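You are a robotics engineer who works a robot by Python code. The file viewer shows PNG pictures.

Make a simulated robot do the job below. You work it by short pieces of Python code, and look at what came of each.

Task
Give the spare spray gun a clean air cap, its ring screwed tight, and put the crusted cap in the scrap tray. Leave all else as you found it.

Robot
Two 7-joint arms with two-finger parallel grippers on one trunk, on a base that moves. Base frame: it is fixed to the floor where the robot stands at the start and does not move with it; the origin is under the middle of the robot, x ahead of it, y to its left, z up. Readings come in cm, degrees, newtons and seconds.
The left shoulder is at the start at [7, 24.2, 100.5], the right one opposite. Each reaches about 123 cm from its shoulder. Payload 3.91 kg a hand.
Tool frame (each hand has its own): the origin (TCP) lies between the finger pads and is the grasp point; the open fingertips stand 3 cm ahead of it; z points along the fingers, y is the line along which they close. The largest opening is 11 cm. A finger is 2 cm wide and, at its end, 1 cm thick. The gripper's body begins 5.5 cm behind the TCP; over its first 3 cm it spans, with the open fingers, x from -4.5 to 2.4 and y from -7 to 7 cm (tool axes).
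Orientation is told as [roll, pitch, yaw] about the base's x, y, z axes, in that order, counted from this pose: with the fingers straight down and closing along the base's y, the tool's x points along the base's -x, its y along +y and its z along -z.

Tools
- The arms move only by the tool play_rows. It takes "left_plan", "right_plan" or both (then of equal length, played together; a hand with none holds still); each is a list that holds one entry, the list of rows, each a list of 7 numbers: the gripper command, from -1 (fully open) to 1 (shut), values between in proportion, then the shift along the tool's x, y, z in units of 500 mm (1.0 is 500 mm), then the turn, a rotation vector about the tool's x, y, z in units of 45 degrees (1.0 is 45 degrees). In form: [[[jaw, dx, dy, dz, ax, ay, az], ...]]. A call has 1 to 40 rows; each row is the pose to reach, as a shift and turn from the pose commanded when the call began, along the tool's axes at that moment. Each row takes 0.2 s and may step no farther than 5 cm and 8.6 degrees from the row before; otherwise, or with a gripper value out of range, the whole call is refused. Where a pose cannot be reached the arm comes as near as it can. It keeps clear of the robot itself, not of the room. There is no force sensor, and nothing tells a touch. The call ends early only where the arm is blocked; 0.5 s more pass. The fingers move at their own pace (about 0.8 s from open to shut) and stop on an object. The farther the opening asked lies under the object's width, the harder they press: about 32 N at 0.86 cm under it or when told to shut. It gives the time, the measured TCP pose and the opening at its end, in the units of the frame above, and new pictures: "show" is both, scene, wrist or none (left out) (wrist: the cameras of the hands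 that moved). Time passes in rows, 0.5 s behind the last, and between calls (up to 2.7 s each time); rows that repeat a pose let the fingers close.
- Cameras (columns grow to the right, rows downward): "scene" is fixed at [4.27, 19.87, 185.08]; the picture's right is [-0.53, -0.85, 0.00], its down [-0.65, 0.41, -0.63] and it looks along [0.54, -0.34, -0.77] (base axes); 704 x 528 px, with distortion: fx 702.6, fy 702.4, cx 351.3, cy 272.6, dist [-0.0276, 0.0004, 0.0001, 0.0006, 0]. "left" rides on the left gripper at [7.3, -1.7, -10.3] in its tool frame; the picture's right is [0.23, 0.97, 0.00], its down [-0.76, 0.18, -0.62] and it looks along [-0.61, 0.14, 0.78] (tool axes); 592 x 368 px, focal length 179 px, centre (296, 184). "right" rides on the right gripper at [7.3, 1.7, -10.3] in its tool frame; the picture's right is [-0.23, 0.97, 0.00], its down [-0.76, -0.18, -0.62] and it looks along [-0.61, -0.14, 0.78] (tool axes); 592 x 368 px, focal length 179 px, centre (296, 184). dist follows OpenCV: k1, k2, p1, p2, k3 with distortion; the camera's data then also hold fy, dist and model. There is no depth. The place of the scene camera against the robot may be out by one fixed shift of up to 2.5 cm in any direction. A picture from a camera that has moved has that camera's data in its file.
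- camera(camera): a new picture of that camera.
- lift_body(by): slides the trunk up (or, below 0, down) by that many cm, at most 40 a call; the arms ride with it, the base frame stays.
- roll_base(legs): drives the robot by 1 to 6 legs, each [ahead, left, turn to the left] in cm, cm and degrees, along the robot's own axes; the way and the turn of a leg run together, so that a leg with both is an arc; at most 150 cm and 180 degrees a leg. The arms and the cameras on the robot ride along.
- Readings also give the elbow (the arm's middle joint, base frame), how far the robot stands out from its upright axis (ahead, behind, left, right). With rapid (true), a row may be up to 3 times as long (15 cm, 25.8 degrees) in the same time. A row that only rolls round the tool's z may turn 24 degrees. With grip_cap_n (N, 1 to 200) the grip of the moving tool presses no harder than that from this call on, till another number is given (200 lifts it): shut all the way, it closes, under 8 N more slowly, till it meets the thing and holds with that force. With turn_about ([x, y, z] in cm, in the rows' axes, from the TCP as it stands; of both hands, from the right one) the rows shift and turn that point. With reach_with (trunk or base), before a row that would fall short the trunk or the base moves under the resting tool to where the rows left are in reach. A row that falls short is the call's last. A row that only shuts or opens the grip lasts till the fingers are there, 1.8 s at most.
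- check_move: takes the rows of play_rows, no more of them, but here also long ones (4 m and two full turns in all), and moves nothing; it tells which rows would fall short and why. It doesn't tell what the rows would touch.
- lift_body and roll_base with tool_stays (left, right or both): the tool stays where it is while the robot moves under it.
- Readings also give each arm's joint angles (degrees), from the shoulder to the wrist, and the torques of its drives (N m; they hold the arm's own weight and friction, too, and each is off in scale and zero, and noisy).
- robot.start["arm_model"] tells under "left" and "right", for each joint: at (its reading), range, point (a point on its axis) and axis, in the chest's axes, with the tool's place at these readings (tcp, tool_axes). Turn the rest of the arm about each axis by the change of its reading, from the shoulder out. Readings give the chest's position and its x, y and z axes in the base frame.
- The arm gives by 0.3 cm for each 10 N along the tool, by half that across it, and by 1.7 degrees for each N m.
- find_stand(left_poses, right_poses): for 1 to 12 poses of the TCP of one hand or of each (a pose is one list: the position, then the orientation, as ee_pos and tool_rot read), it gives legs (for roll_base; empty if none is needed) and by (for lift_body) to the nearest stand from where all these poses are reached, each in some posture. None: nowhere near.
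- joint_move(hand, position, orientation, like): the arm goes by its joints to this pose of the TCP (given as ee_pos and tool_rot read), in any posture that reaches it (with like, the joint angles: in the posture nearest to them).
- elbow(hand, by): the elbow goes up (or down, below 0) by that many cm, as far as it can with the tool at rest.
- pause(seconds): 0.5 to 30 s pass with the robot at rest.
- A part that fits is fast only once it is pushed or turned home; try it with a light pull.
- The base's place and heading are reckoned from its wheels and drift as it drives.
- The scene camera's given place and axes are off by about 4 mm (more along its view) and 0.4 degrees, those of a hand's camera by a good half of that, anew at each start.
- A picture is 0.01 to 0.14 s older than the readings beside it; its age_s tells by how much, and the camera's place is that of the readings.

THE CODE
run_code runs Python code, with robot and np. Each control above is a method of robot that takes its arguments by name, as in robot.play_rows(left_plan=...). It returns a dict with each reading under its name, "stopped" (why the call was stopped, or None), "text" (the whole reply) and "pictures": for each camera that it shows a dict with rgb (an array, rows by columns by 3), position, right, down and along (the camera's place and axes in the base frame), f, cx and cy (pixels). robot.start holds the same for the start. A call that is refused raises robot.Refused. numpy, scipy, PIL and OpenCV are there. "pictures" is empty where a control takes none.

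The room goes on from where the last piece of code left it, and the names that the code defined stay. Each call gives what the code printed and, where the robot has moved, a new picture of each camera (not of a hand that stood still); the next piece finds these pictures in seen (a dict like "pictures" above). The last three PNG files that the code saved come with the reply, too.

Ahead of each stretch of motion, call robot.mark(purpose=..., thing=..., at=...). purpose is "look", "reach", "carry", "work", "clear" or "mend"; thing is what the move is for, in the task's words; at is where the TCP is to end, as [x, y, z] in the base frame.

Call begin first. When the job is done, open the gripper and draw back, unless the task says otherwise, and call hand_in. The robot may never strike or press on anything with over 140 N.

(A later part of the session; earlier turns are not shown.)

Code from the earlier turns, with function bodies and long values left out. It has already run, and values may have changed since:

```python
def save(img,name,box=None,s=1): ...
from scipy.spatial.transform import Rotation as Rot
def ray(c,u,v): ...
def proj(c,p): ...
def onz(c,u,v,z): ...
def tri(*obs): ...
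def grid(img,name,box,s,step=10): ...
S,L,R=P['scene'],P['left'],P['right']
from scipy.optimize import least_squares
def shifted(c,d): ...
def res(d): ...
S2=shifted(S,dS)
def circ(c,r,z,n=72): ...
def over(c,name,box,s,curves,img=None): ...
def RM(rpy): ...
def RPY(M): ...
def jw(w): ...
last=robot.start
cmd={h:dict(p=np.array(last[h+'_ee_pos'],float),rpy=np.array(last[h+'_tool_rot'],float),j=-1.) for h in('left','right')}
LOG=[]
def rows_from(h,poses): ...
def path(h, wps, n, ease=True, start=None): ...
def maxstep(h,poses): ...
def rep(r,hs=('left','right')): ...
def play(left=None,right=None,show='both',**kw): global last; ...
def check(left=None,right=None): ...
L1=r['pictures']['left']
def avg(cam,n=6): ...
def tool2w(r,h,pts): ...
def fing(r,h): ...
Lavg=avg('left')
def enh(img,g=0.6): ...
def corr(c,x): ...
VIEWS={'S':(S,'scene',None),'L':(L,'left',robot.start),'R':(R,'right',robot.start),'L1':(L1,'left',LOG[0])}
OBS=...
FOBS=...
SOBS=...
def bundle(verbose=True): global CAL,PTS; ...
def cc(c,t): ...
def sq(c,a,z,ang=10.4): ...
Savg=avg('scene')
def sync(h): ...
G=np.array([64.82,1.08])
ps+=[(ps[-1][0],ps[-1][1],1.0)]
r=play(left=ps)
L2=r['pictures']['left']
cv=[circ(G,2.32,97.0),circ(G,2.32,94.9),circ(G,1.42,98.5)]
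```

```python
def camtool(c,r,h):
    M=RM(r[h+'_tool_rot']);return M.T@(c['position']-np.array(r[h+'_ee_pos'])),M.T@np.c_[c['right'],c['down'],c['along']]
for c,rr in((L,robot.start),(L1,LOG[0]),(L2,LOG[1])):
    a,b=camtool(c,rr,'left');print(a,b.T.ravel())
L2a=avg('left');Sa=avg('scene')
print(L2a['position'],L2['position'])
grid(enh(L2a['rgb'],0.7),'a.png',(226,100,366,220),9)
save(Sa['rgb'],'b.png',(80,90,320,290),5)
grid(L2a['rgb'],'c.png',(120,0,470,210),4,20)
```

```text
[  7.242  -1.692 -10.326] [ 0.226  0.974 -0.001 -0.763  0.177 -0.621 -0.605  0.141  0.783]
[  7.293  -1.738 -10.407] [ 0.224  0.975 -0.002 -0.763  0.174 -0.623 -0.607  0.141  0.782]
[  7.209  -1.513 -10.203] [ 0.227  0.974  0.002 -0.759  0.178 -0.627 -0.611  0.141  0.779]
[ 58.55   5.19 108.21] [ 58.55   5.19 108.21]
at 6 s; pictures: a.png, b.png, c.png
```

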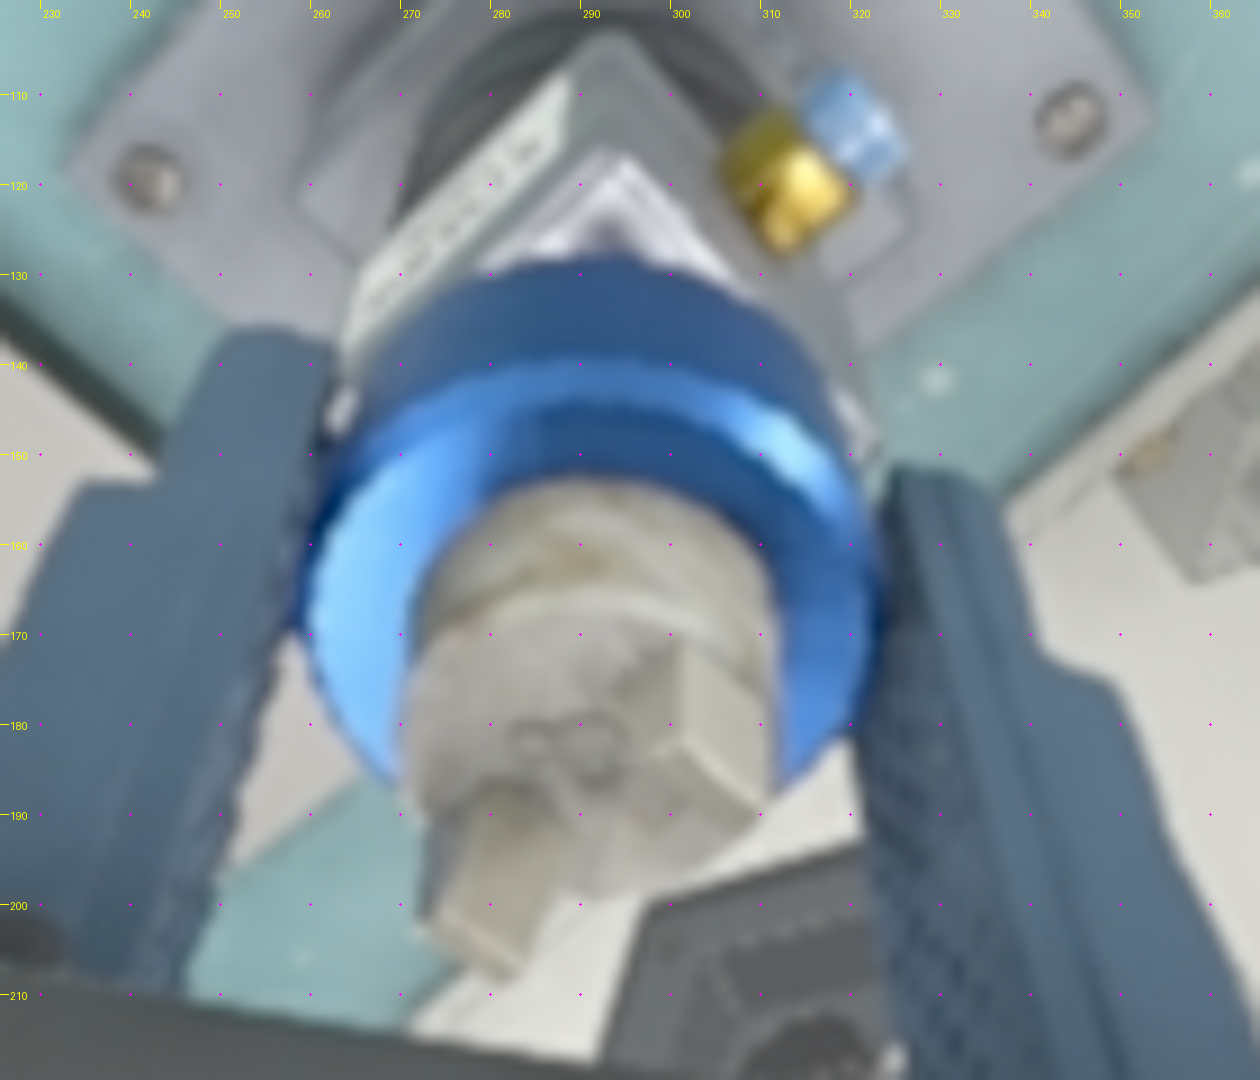

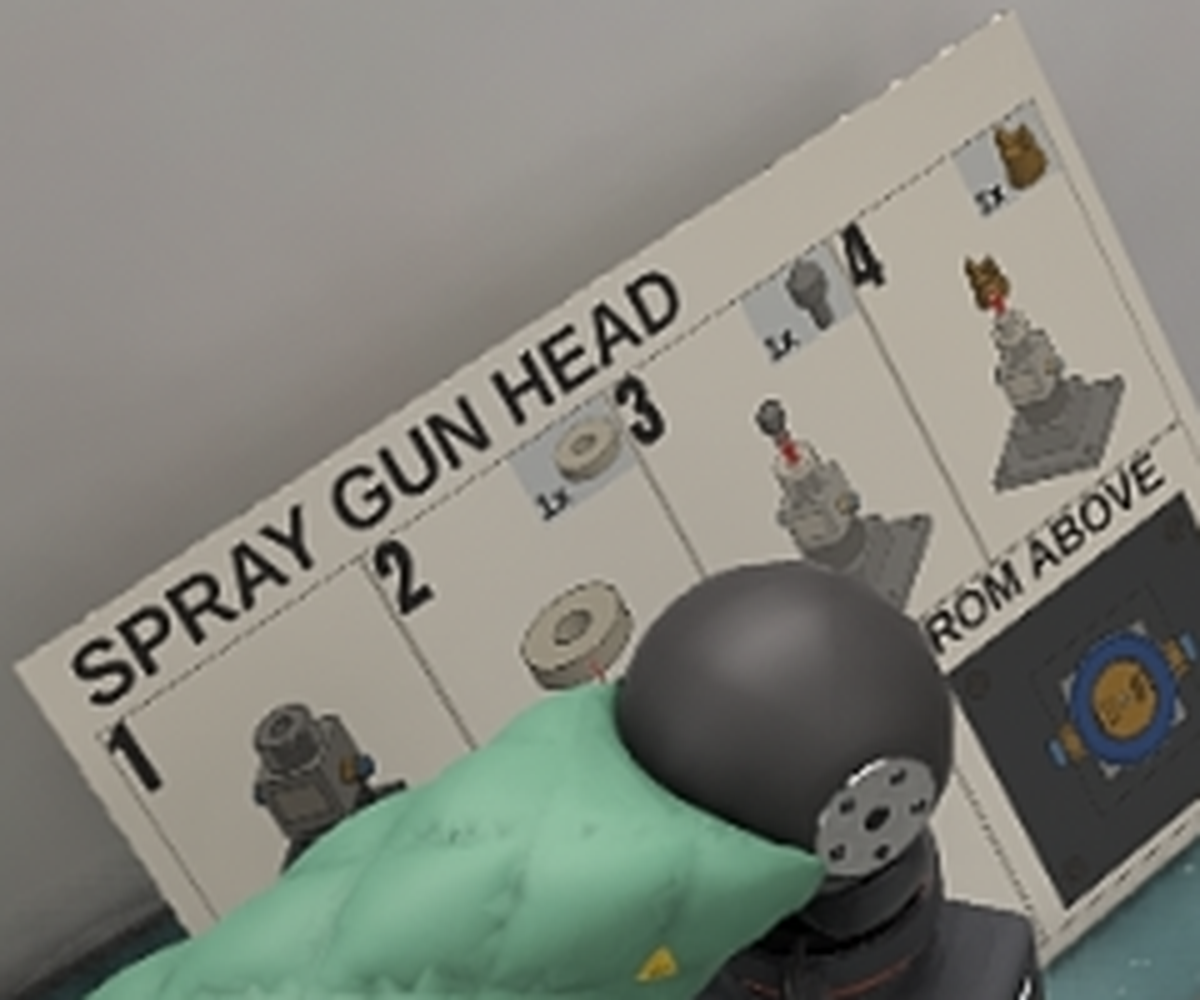

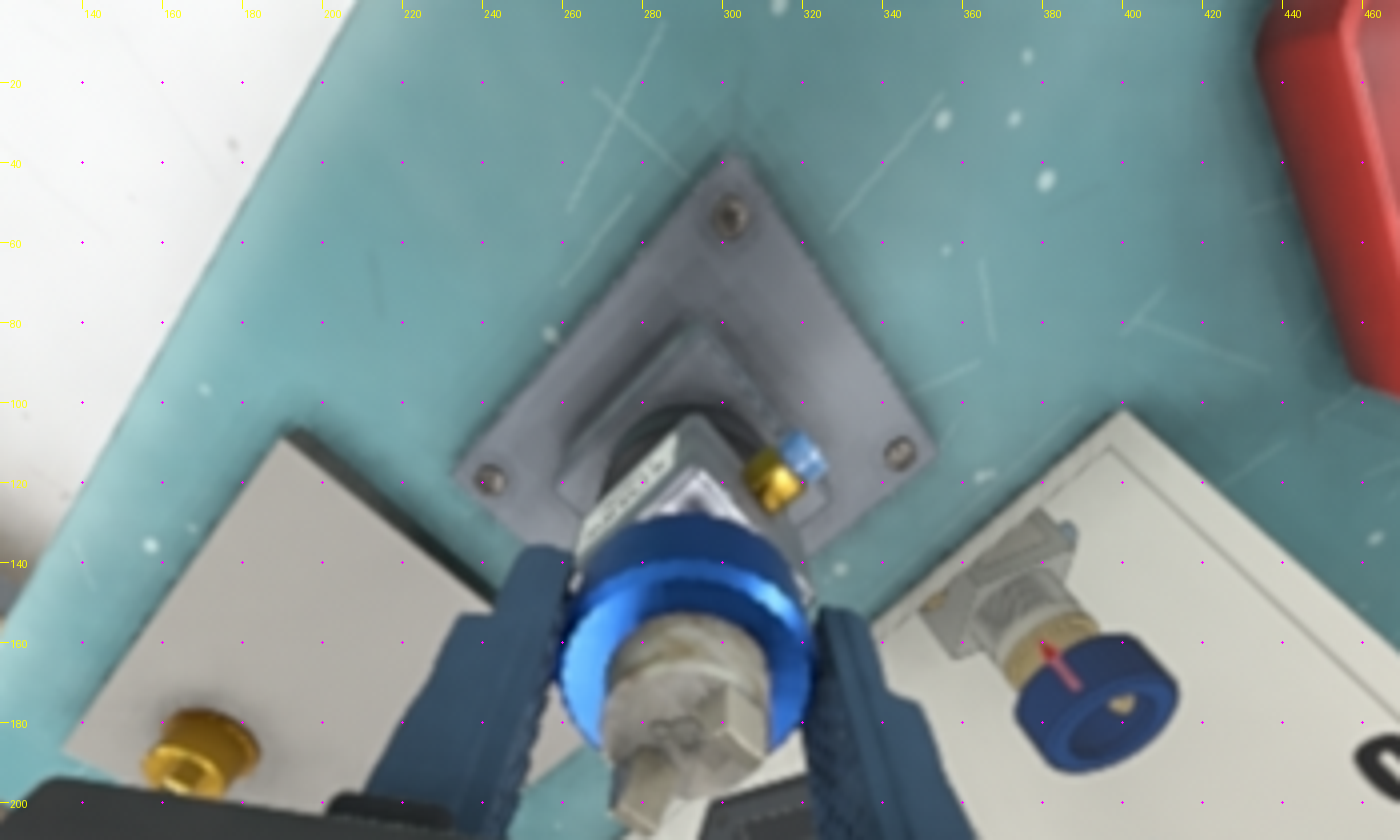

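```python
def orth(M):
    U,_,V=np.linalg.svd(M);return U@V
NOM={}
_m=orth(np.mean([camtool(c,rr,'left')[1] for c,rr in((L,robot.start),(L1,LOG[0]),(L2,LOG[1]))],0))
NOM['left']=(np.array([7.28,-1.68,-10.3]),_m)
NOM['right']=(np.array([7.28,1.68,-10.3]),np.diag([1,-1,1])@_m@np.diag([-1,1,1]))
print(camtool(R,robot.start,'right'),NOM['right'])
def toolpose(c,rr,h):
    p,M=NOM[h];Mc=orth(np.c_[c['right'],c['down'],c['along']])@M.T;pc=np.array(c['position'])-Mc@p
    Me=RM(rr[h+'_tool_rot']);pe=np.array(rr[h+'_ee_pos'])
    return (pe+pc)/2,orth(Mc+Me),pe,pc
def mkcam(c,h,p,M,x):
    c=dict(c);c['position']=p+M@NOM[h][0];c['right'],c['down'],c['along']=(M@NOM[h][1]).T
    return corr(c,x)
def toolcam(c,h): return mkcam(c,h,np.zeros(3),np.eye(3),CAL[h])
def wcam(c,rr,h):
    p,M,_,_=toolpose(c,rr,h);return mkcam(c,h,p,M,CAL[h])
def bundle(verbose=True):
    global CAL,PTS,CAMS,TP,FING
    names=list(OBS);vn=[v for v in VIEWS if VIEWS[v][1]!='scene']
    tp={v:toolpose(VIEWS[v][0],VIEWS[v][2],VIEWS[v][1]) for v in vn}
    p0=[PTS[n] if n in PTS else tri(*[(cc(*VIEWS[v][:2]),*uv) for v,uv in OBS[n].items()])[0] for n in names]
    def unpack(x):
        cal={'scene':x[0:6],'left':x[6:12],'right':x[12:18]}
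        f=x[18:21];s=x[21:25];dv=dict(zip(vn,x[25:25+6*len(vn)].reshape(-1,6)));P_=x[25+6*len(vn):].reshape(-1,3)
        T={v:(tp[v][0]+dv[v][:3],Rot.from_rotvec(np.radians(dv[v][3:])).as_matrix()@tp[v][1]) for v in vn}
        C={v:(mkcam(c,t,*T[v],cal[t]) if v in T else corr(c,cal[t])) for v,(c,t,_) in VIEWS.items()}
        return cal,f,s,dv,dict(zip(names,P_)),T,C
    def fun(x,det=False):
        cal,f,s,dv,P_,T,C=unpack(x);r=[];D={}
        CT={h:mkcam(L,h,np.zeros(3),np.eye(3),cal[h]) for h in('left','right')}
        for n in names:
            for v,uv in OBS[n].items():
                e=proj(C[v],P_[n])-uv;r+=list(e/0.5);D[n,v]=e
        for v,sy,sx,uv in FOBS:
            _,h,rr=VIEWS[v];w=rr[h+'_width']
            e=proj(CT[h],[sx*f[0],sy*(w+f[1])/2,f[2]])-uv;r+=list(e/0.7);D['f',v,sy,sx]=e
        for v,uvs in SOBS:
            _,h,rr=VIEWS[v]
            for y,uv in zip([-s[3],-s[2],s[2],s[3]],uvs):
                e=proj(CT[h],[s[0],y,s[1]])-uv;r+=list(e/0.7);D['s',v,round(y,1)]=e
        r+=list(cal['scene']/[1.3,1.3,1.3,.4,.4,.4])
        for h in('left','right'): r+=list(cal[h]/[.2,.2,.35,.25,.25,.25])
        for v in vn: r+=list(dv[v]/[.06,.06,.06,.1,.1,.1])
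        r+=list((f-[1,0,3])/[.1,.2,.15]);r+=list((s-[2.4,-6.5,2.3,4.3])/[.3,1,2,2])
        for grp in(['matfarL','matfarR','matnearR','matnearL'],['sFL','sFR','sNL','sNR'],[n for n in names if n[0]=='d']):
            z=np.array([P_[n][2] for n in grp]);r+=list((z-z.mean())/0.03)
        return D if det else np.array(r)
    x0=np.r_[CAL['scene'],CAL['left'],CAL['right'],1,0,3,2.4,-6.5,2.3,4.3,np.zeros(6*len(vn)),np.ravel(p0)]
    o=least_squares(fun,x0,loss='soft_l1',f_scale=2)
    CAL,FING,s,dv,PTS,TP,CAMS=unpack(o.x)
    if verbose:
        print('cost',o.cost,len(o.fun));print(CAL);print('finger',FING,'screws',s)
        for n in names:print(n,PTS[n])
        for v in vn:print(v,'tool',TP[v][0],RPY(TP[v][1]),'ee-',tp[v][2]-TP[v][0],'cam-',tp[v][3]-TP[v][0])
        print({k:np.round(e,1).tolist() for k,e in fun(o.x,True).items() if np.abs(e).max()>0.9})
        print('stand centre',(PTS['sFL']+PTS['sFR']+PTS['sNL']+PTS['sNR'])/4)
VIEWS['L2']=(L2a,'left',LOG[1])
for n,uv in dict(sFL=(344.5,112.8),sNR=(242,119.5),sNL=(302,53.5),d1=(157.2,135.7),d2=(256.8,82.8),d3=(170.7,96.7),d4=(355.2,29.2),d5=(329.5,141.7),boardL=(400.3,101),matnearL=(190.3,108),matnearR=(135,186.5)).items(): OBS[n]['L2']=uv
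FOBS+=[('L2',-1,1,(263.2,138)),('L2',1,1,(324.5,151.3))]
bundle()
```

```text
(array([  7.308,   1.74 , -10.317]), array([[-0.228, -0.76 , -0.608],
       [ 0.974, -0.177, -0.143],
       [ 0.001, -0.625,  0.781]])) (array([  7.28,   1.68, -10.3 ]), array([[-0.226, -0.762, -0.607],
       [ 0.974, -0.176, -0.141],
       [ 0.   , -0.624,  0.782]]))
cost 15.958676756865174 215
{'scene': array([-1.372,  0.949, -1.068, -0.006,  0.065,  0.085]), 'left': array([ 0.236, -0.03 ,  0.602,  0.125,  0.197, -0.006]), 'right': array([ 0.083, -0.017, -0.163,  0.057,  0.004,  0.107])}
finger [0.902 0.211 2.94 ] screws [ 2.239 -6.434  2.545  4.63 ]
matfarL [71.261 -6.396 85.28 ]
matfarR [ 74.507 -24.134  85.274]
matnearR [ 60.774 -26.544  85.264]
matnearL [57.546 -8.822 85.272]
tube [ 69.956 -15.79   86.513]
caphole [ 63.828 -20.948  87.566]
sFL [67.921  6.698 85.05 ]
sFR [69.722 -3.167 85.055]
sNL [60.057  5.274 85.049]
sNR [61.865 -4.577 85.052]
d1 [ 57.444 -16.658  83.93 ]
d2 [59.718 -0.661 83.928]
d3 [ 55.32  -10.553  83.926]
d4 [61.239 10.833 83.931]
d5 [70.997  3.408 83.929]
d6 [73.165  0.842 83.929]
boardL [70.454 13.084 84.481]
L tool [75.054  0.273 99.904] [ 0.096 -0.021  0.031] ee- [-0.014  0.017  0.006] cam- [-0.007  0.009  0.011]
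R tool [ 57.156 -46.925 102.273] [-0.059  0.078 -0.043] ee- [ 0.004 -0.025 -0.003] cam- [-0.015  0.017  0.023]
L1 tool [ 64.641   0.862 104.792] [ -0.012   0.061 -44.954] ee- [ 0.009 -0.022 -0.052] cam- [-0.047 -0.044  0.048]
L2 tool [64.791  1.19  97.982] [  0.119  -0.022 -44.979] ee- [-0.061  0.01   0.018] cam- [ 0.132  0.045 -0.051]
{}
stand centre [64.891  1.057 85.052]
at 6 s; pictures: none, as the robot has not moved
```

```python
def edgefit(cams_pts,model,x0,prior=None):
    # cams_pts: list of (cam, curve index, [(u,v)...])
    def fun(x):
        cv=model(x);r=[]
        for c,i,uv in cams_pts:
            q=proj(c,cv[i]);a=q[:-1];d=q[1:]-a
            for p in uv:
                t=np.clip(((np.array(p)-a)*d).sum(1)/(d*d).sum(1),0,1);e=np.array(p)-(a+t[:,None]*d);k=np.argmin((e*e).sum(1))
                r.append((e[k,0]*d[k,1]-e[k,1]*d[k,0])/np.linalg.norm(d[k]))
        return np.r_[r,prior(x)] if prior else np.array(r)
    o=least_squares(fun,x0);return o.x,o.fun
CT=toolcam(L2a,'left')
# ring: outer top edge (0), bottom edge (1), cap foot on ring (2), cap top (3)
def mdl(x): return [circ(x[:2],x[2],x[3]),circ(x[:2],x[2],x[4]),circ(x[:2],x[5],x[3]-0.15),circ(x[:2],x[6],x[7])]
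ob=[(CT,0,[(292,139.3),(280,141),(270,146.5),(257.8,166),(260.5,176),(268,187),(305,142),(315,149),(324,166),(320.5,180),(313,188)]),
(CT,1,[(292,127.3),(280,129),(305,131),(270,135),(315,139)]),
(CT,2,[(291,152.3),(280,155),(302,155),(309,161.5)]),
(CT,3,[(291,165),(280,167),(269.5,181),(292,199.5),(305,195),(311.5,180)])]
x,e=edgefit(ob,mdl,[0,0,2.38,1,3.1,1.45,1.42,-0.5],prior=lambda x:[(x[2]-2.39)/0.02])
print(x,e)
over(CT,'a.png',(226,100,366,220),9,mdl(x))
print('axis world',TP['L2'][0]+TP['L2'][1]@[x[0],x[1],2])
```

```text
[-0.235 -0.018  2.39   1.044  3.157  1.537  1.422 -0.505] [ 0.347  0.035 -0.704  0.215 -0.537  0.299  0.385 -0.265  0.175  0.157
  0.088  0.119  0.319 -0.422  0.307 -0.453  0.214 -0.105  0.189 -0.282
  0.255  0.259 -0.445  0.406  0.073 -0.351  0.001]
axis world [64.948  1.014 95.982]
at 6 s; pictures: a.png
```

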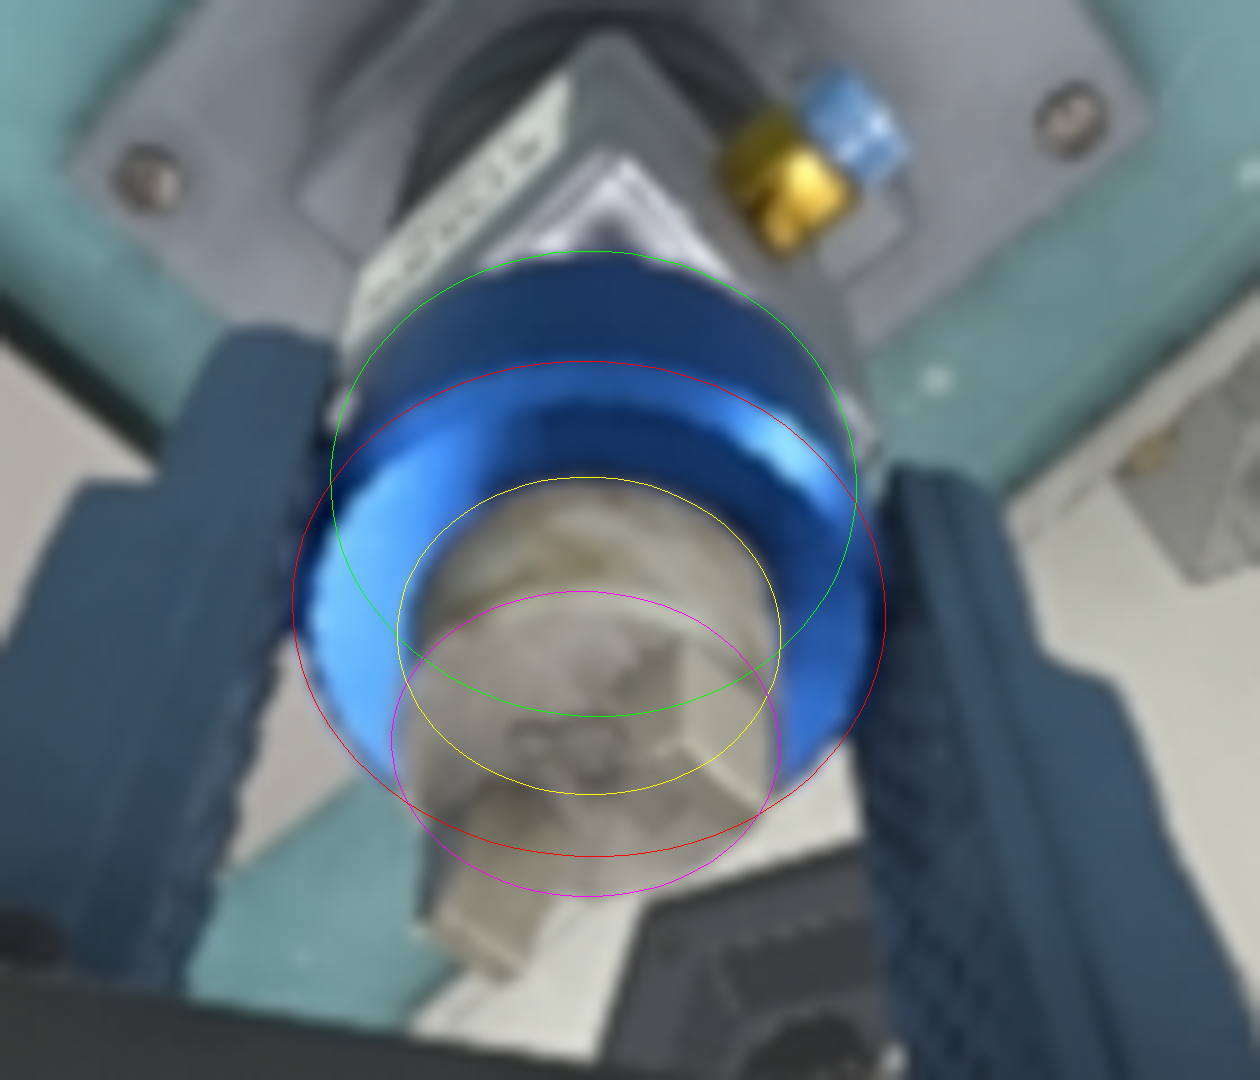

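```python
cmd['left']['p']=TP['L2'][0].copy();cmd['left']['rpy']=np.array([0,0,-45.])
OFF=np.array([-0.19,0,0])
AX=cmd['left']['p']+RM(cmd['left']['rpy'])@OFF;print(AX)
def prof(n,ramp=3):
    v=np.minimum(1,np.minimum(np.arange(1,n+1),np.arange(n,0,-1))/(ramp+0.0));return np.cumsum(v)/v.sum()
def screw(y0,y1,z0,z1,n,j=1.0,ramp=3):
    out=[]
    for u in prof(n,ramp):
        rpy=np.array([0,0,y0+(y1-y0)*u]);p=np.array([AX[0],AX[1],z0+(z1-z0)*u])-RM(rpy)@OFF
        out.append((p,rpy,j))
    return out
ps=screw(-45,263,AX[2],AX[2]+0.3,39)
print(maxstep('left',ps));check(left=ps)
```

```text
[64.925  1.055 97.982]
(np.float64(0.028747359103547317), np.float64(8.324324324324358))
every row is in reach
at 6 s; pictures: scene
```

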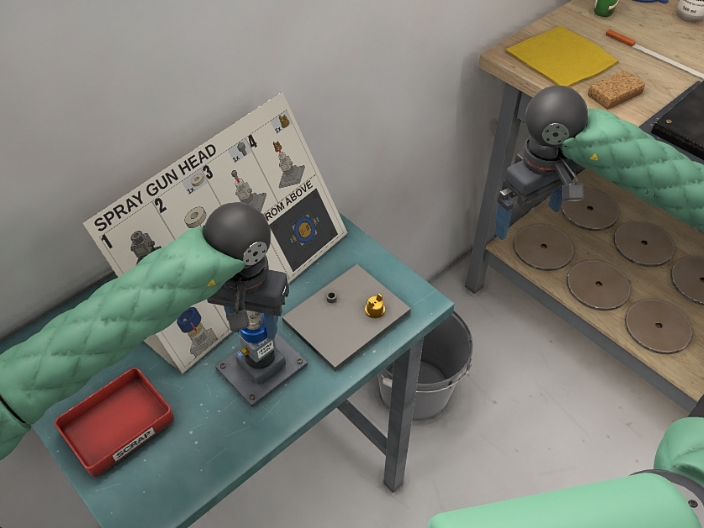

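```python
robot.mark(purpose='work',thing='ring of the spare spray gun (unscrew)',at=[64.9,1.05,98.2])
ps=screw(-45,115,AX[2],AX[2]+0.15,21)
print(maxstep('left',ps))
r=play(left=ps)
L3=avg('left');r3=r
print(toolpose(L3,r,'left')[2:])
over(toolcam(L3,'left'),'a.png',(226,100,366,220),9,mdl(x))
save(r['pictures']['scene']['rgb'],'b.png',(195,250,315,400),7)
grid(L3['rgb'],'c.png',(120,0,470,210),4,20)
```

```text
(np.float64(0.02899559774735188), np.float64(8.421052631578956))
t 10.1 stopped None
left pos [64.98, 0.8, 98.08] rot [0.1, -0.1, 114.7] w 4.71 | cmd [65.006  0.883 98.132] [  0.   0. 115.]
   q [111.5, 31.9, -95.6, 112.8, -71.2, 88.4, 14.5] tau [42.96, -7.61, 25.53, -10.56, 1.62, -0.95, -0.21] elbow [51.52, 49.7, 117.74]
(array([64.98,  0.8 , 98.08]), array([64.938,  0.93 , 98.023]))
at 10 s; pictures: scene, left, a.png, b.png, c.png
```

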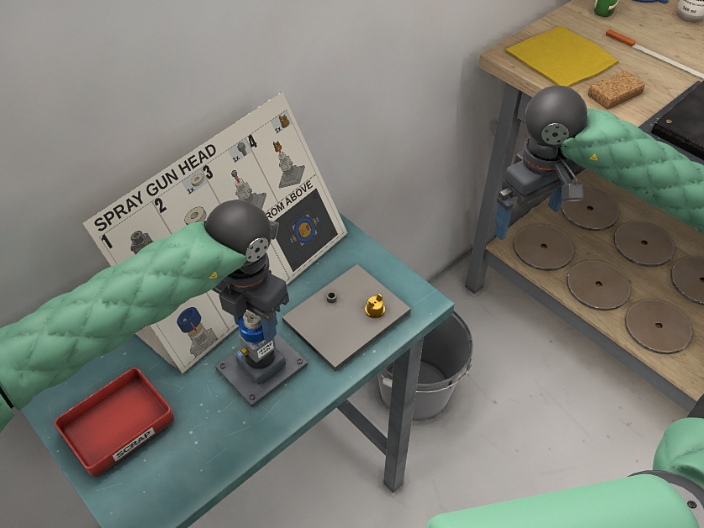

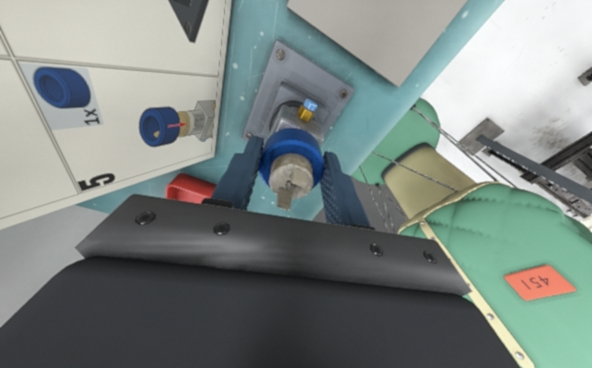

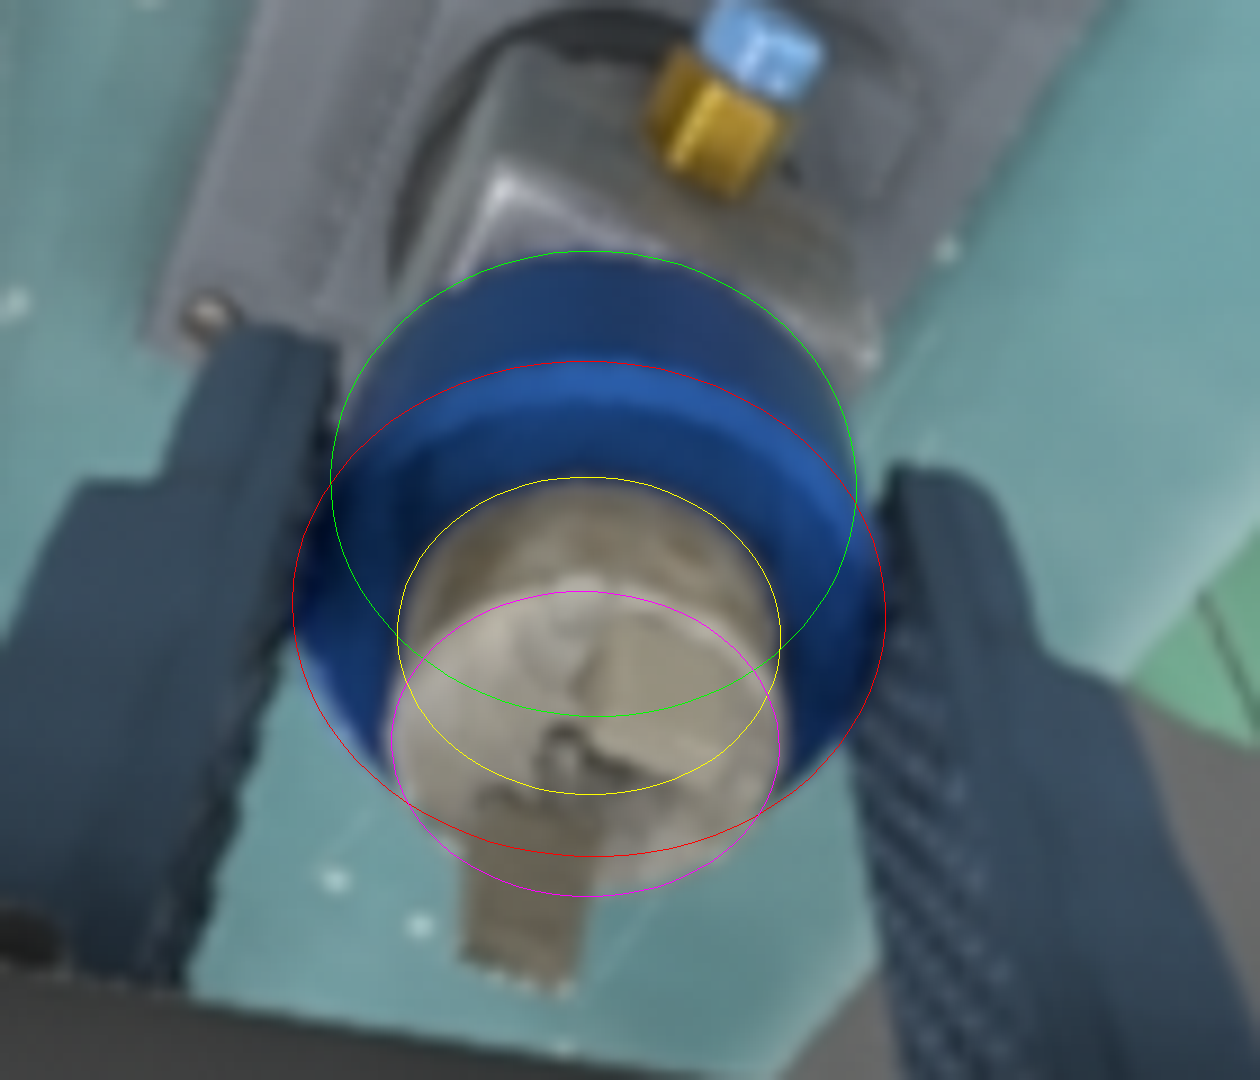

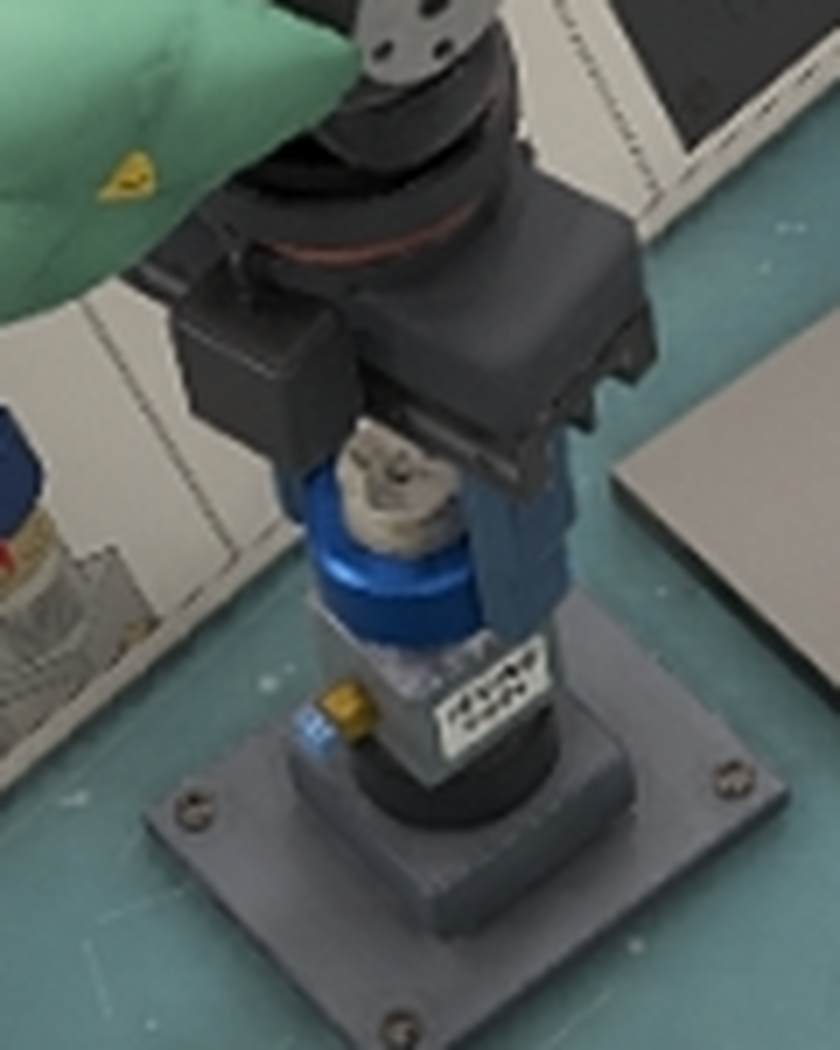

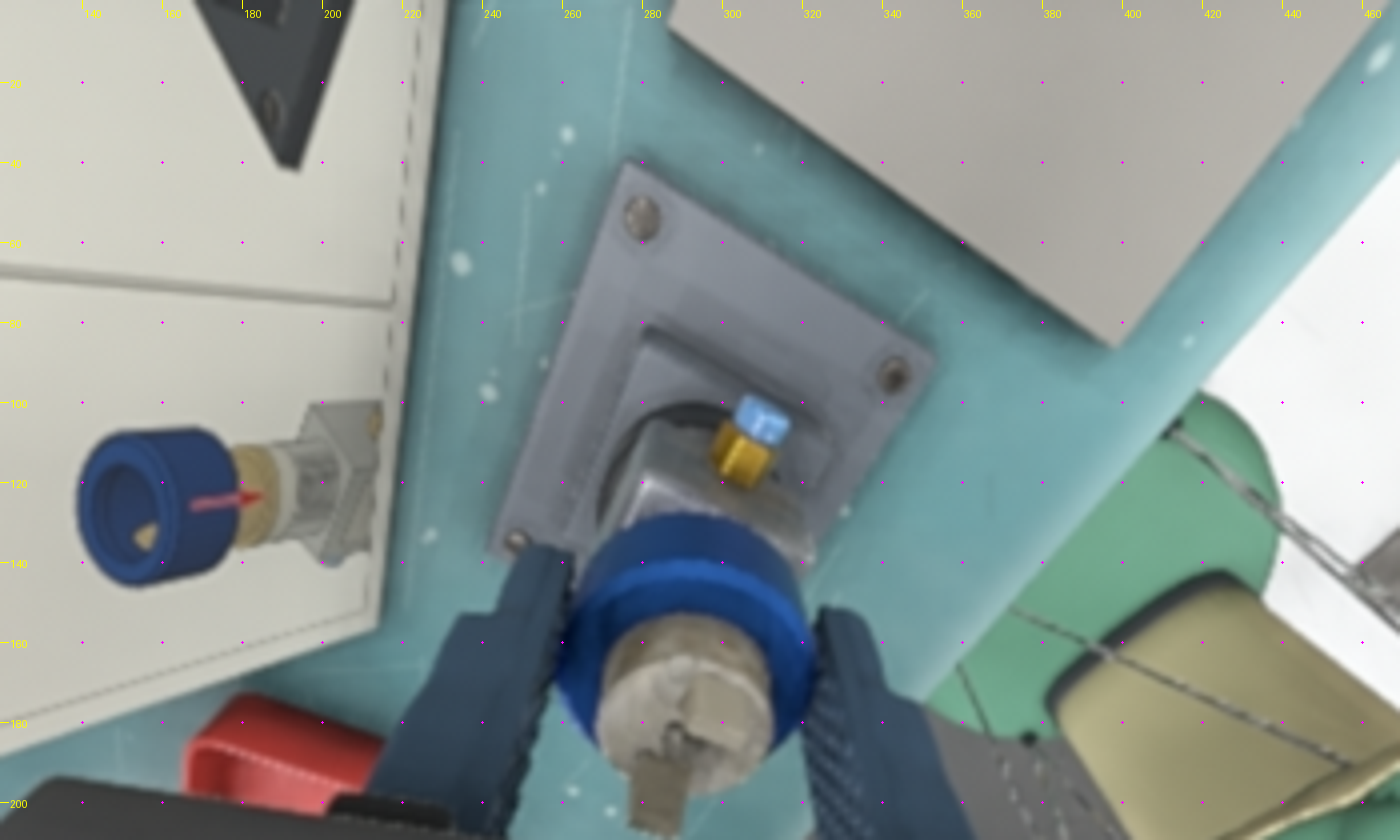

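```python
VIEWS['L3']=(L3,'left',r3)
for n,uv in dict(sFL=(249,134.7),sNR=(343,93),sFR=(280,53.7),d2=(330.7,127.2),d3=(416.4,84.8),d1=(464.3,14),d5=(241.7,97.5),d6=(234.6,65.2),matfarL=(286.3,6.8),matnearL=(398.3,86.7)).items(): OBS[n]['L3']=uv
bundle()
ps=screw(115,267,AX[2]+0.15,AX[2]+0.32,20)
print(maxstep('left',ps));check(left=ps)
r=play(left=ps)
L4=avg('left');r4=r
print(toolpose(L4,r,'left')[2:])
over(toolcam(L4,'left'),'a.png',(226,100,366,220),9,mdl(x))
save(r['pictures']['scene']['rgb'],'b.png',(195,250,315,400),7)
grid(L4['rgb'],'c.png',(120,0,470,210),4,20)
```

```text
cost 19.43990327871755 241
{'scene': array([-1.286,  0.855, -1.078, -0.046,  0.03 ,  0.074]), 'left': array([ 0.247, -0.032,  0.612,  0.114,  0.154, -0.022]), 'right': array([ 0.076, -0.017, -0.151,  0.063,  0.016,  0.11 ])}
finger [0.901 0.203 2.938] screws [ 2.254 -6.44   2.534  4.611]
matfarL [71.254 -6.372 85.278]
matfarR [ 74.507 -24.139  85.274]
matnearR [ 60.767 -26.561  85.268]
matnearL [57.539 -8.869 85.272]
tube [ 69.96  -15.792  86.508]
caphole [ 63.823 -20.961  87.573]
sFL [67.953  6.677 85.009]
sFR [69.738 -3.16  85.027]
sNL [60.063  5.259 85.016]
sNR [61.874 -4.611 85.017]
d1 [ 57.433 -16.676  83.949]
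d2 [59.714 -0.668 83.949]
d3 [ 55.316 -10.564  83.945]
d4 [61.239 10.815 83.95 ]
d5 [71.003  3.396 83.948]
d6 [73.171  0.854 83.95 ]
boardL [70.471 13.075 84.454]
L tool [75.056  0.278 99.893] [ 0.093 -0.026  0.017] ee- [-0.016  0.012  0.017] cam- [-0.008  0.003  0.021]
R tool [ 57.154 -46.924 102.275] [-0.061  0.081 -0.044] ee- [ 0.006 -0.026 -0.005] cam- [-0.013  0.016  0.022]
L1 tool [ 64.644   0.864 104.798] [ -0.01    0.068 -44.952] ee- [ 0.006 -0.024 -0.058] cam- [-0.05  -0.046  0.042]
L2 tool [64.79   1.184 97.995] [  0.121  -0.018 -44.983] ee- [-0.06   0.016  0.005] cam- [ 0.133  0.051 -0.064]
L3 tool [64.957  0.863 98.041] [  0.125  -0.09  114.756] ee- [ 0.023 -0.063  0.039] cam- [-0.019  0.067 -0.018]
{}
stand centre [64.907  1.041 85.017]
(np.float64(0.029528597287649276), np.float64(8.444444444444478))
every row is in reach
t 14.3 stopped None
left pos [64.91, 1.18, 98.1] rot [0.2, -0.2, -93.1] w 4.71 | cmd [64.935  1.245 98.302] [  0.   0. 267.]
   q [127.5, 28.9, -114.1, 113.3, -61.7, 74.3, 160.5] tau [41.76, -5.69, 22.71, -12.25, 2.08, 0.73, -0.51] elbow [46.67, 47.59, 129.19]
(array([64.91,  1.18, 98.1 ]), array([64.956,  1.251, 98.167]))
at 14 s; pictures: scene, left, a.png, b.png, c.png
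```

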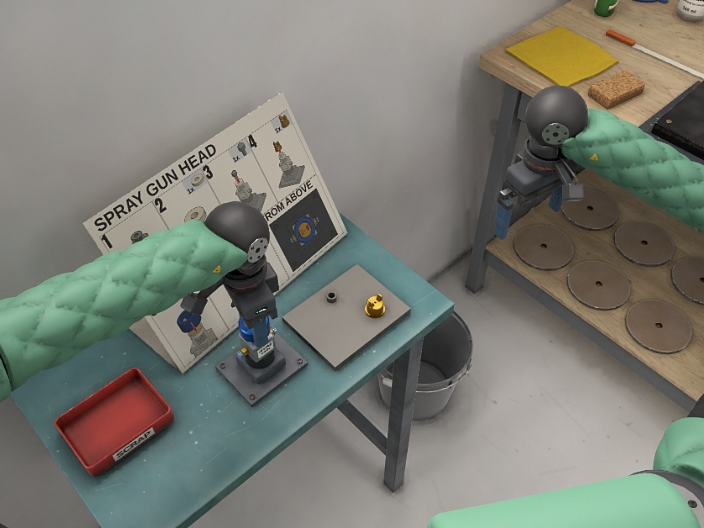

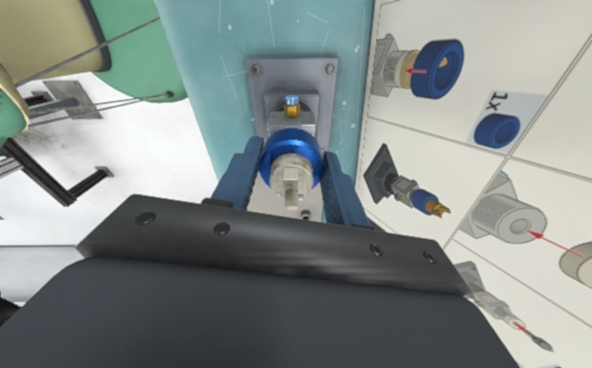

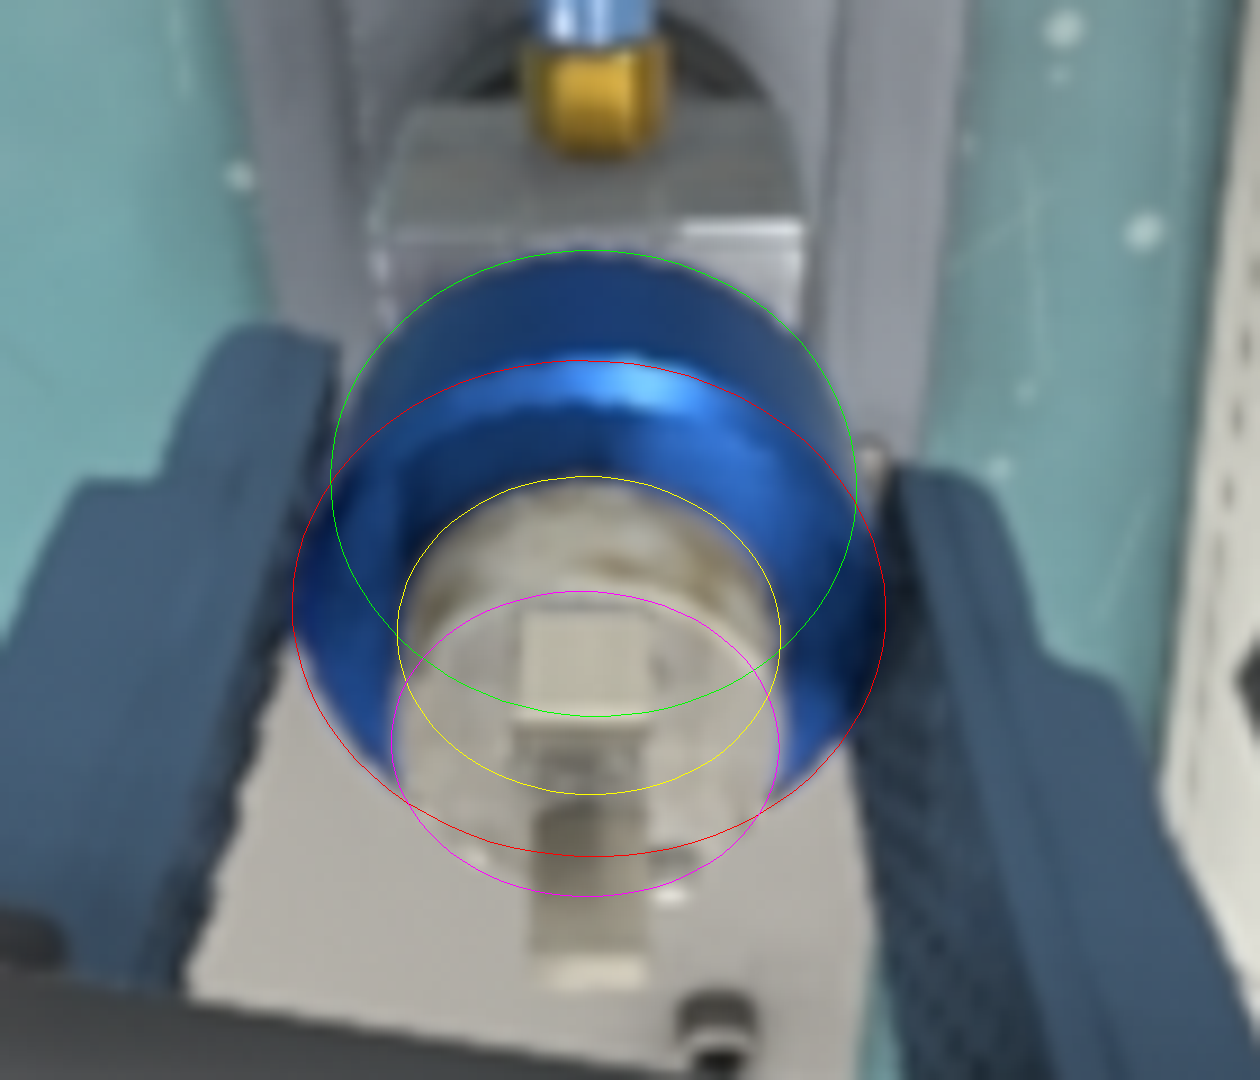

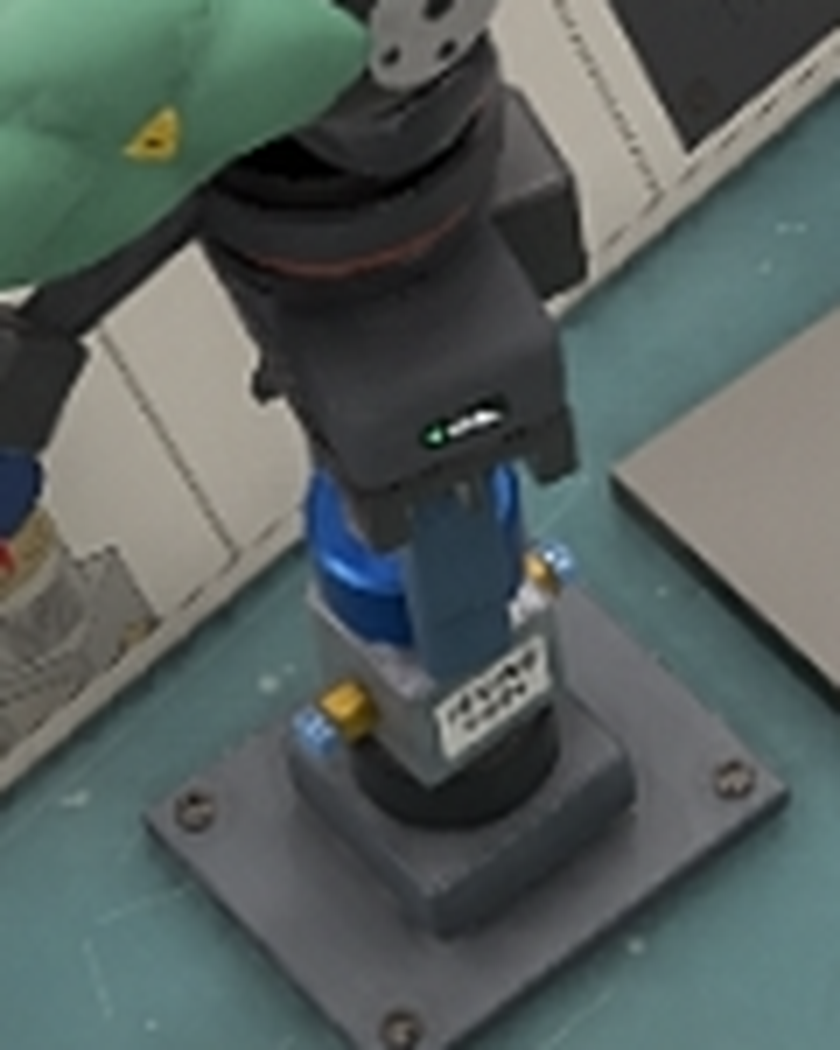

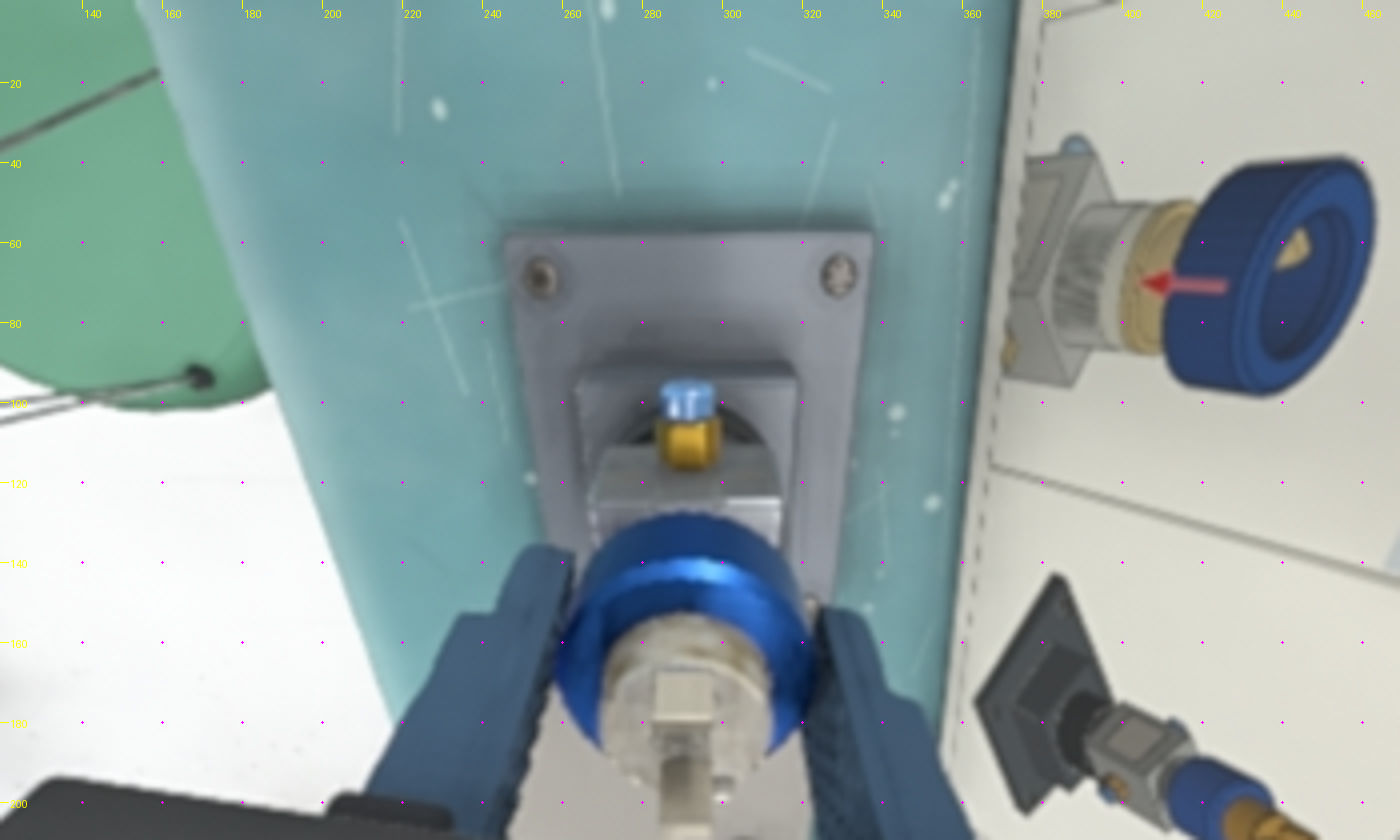

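```python
VIEWS['L4']=(L4,'left',r4)
for n,uv in dict(sFL=(329,68.2),sNL=(254.4,68.7),d2=(252.2,119),d4=(271.3,1.5),d5=(343.7,102.6),d6=(352.7,125)).items(): OBS[n]['L4']=uv
ps=screw(267,275,AX[2]+0.32,AX[2]+0.65,3,ramp=1)
check(left=ps)
r=play(left=ps)
L5=avg('left');r5=r
print(toolpose(L5,r,'left')[2:])
over(toolcam(L5,'left'),'a.png',(226,100,366,220),9,mdl(x))
```

```text
every row is in reach
t 15.1 stopped None
left pos [64.89, 1.17, 98.11] rot [0.2, -0.2, -85.1] w 4.71 | cmd [64.909  1.245 98.632] [  0.   0. 275.]
   q [128.4, 28.5, -115.1, 113.3, -61.0, 73.5, 168.1] tau [46.39, -3.95, 26.94, -16.3, 1.38, -0.03, -0.57] elbow [46.43, 47.09, 129.78]
(array([64.89,  1.17, 98.11]), array([64.923,  1.289, 98.189]))
at 15 s; pictures: scene, left, a.png
```

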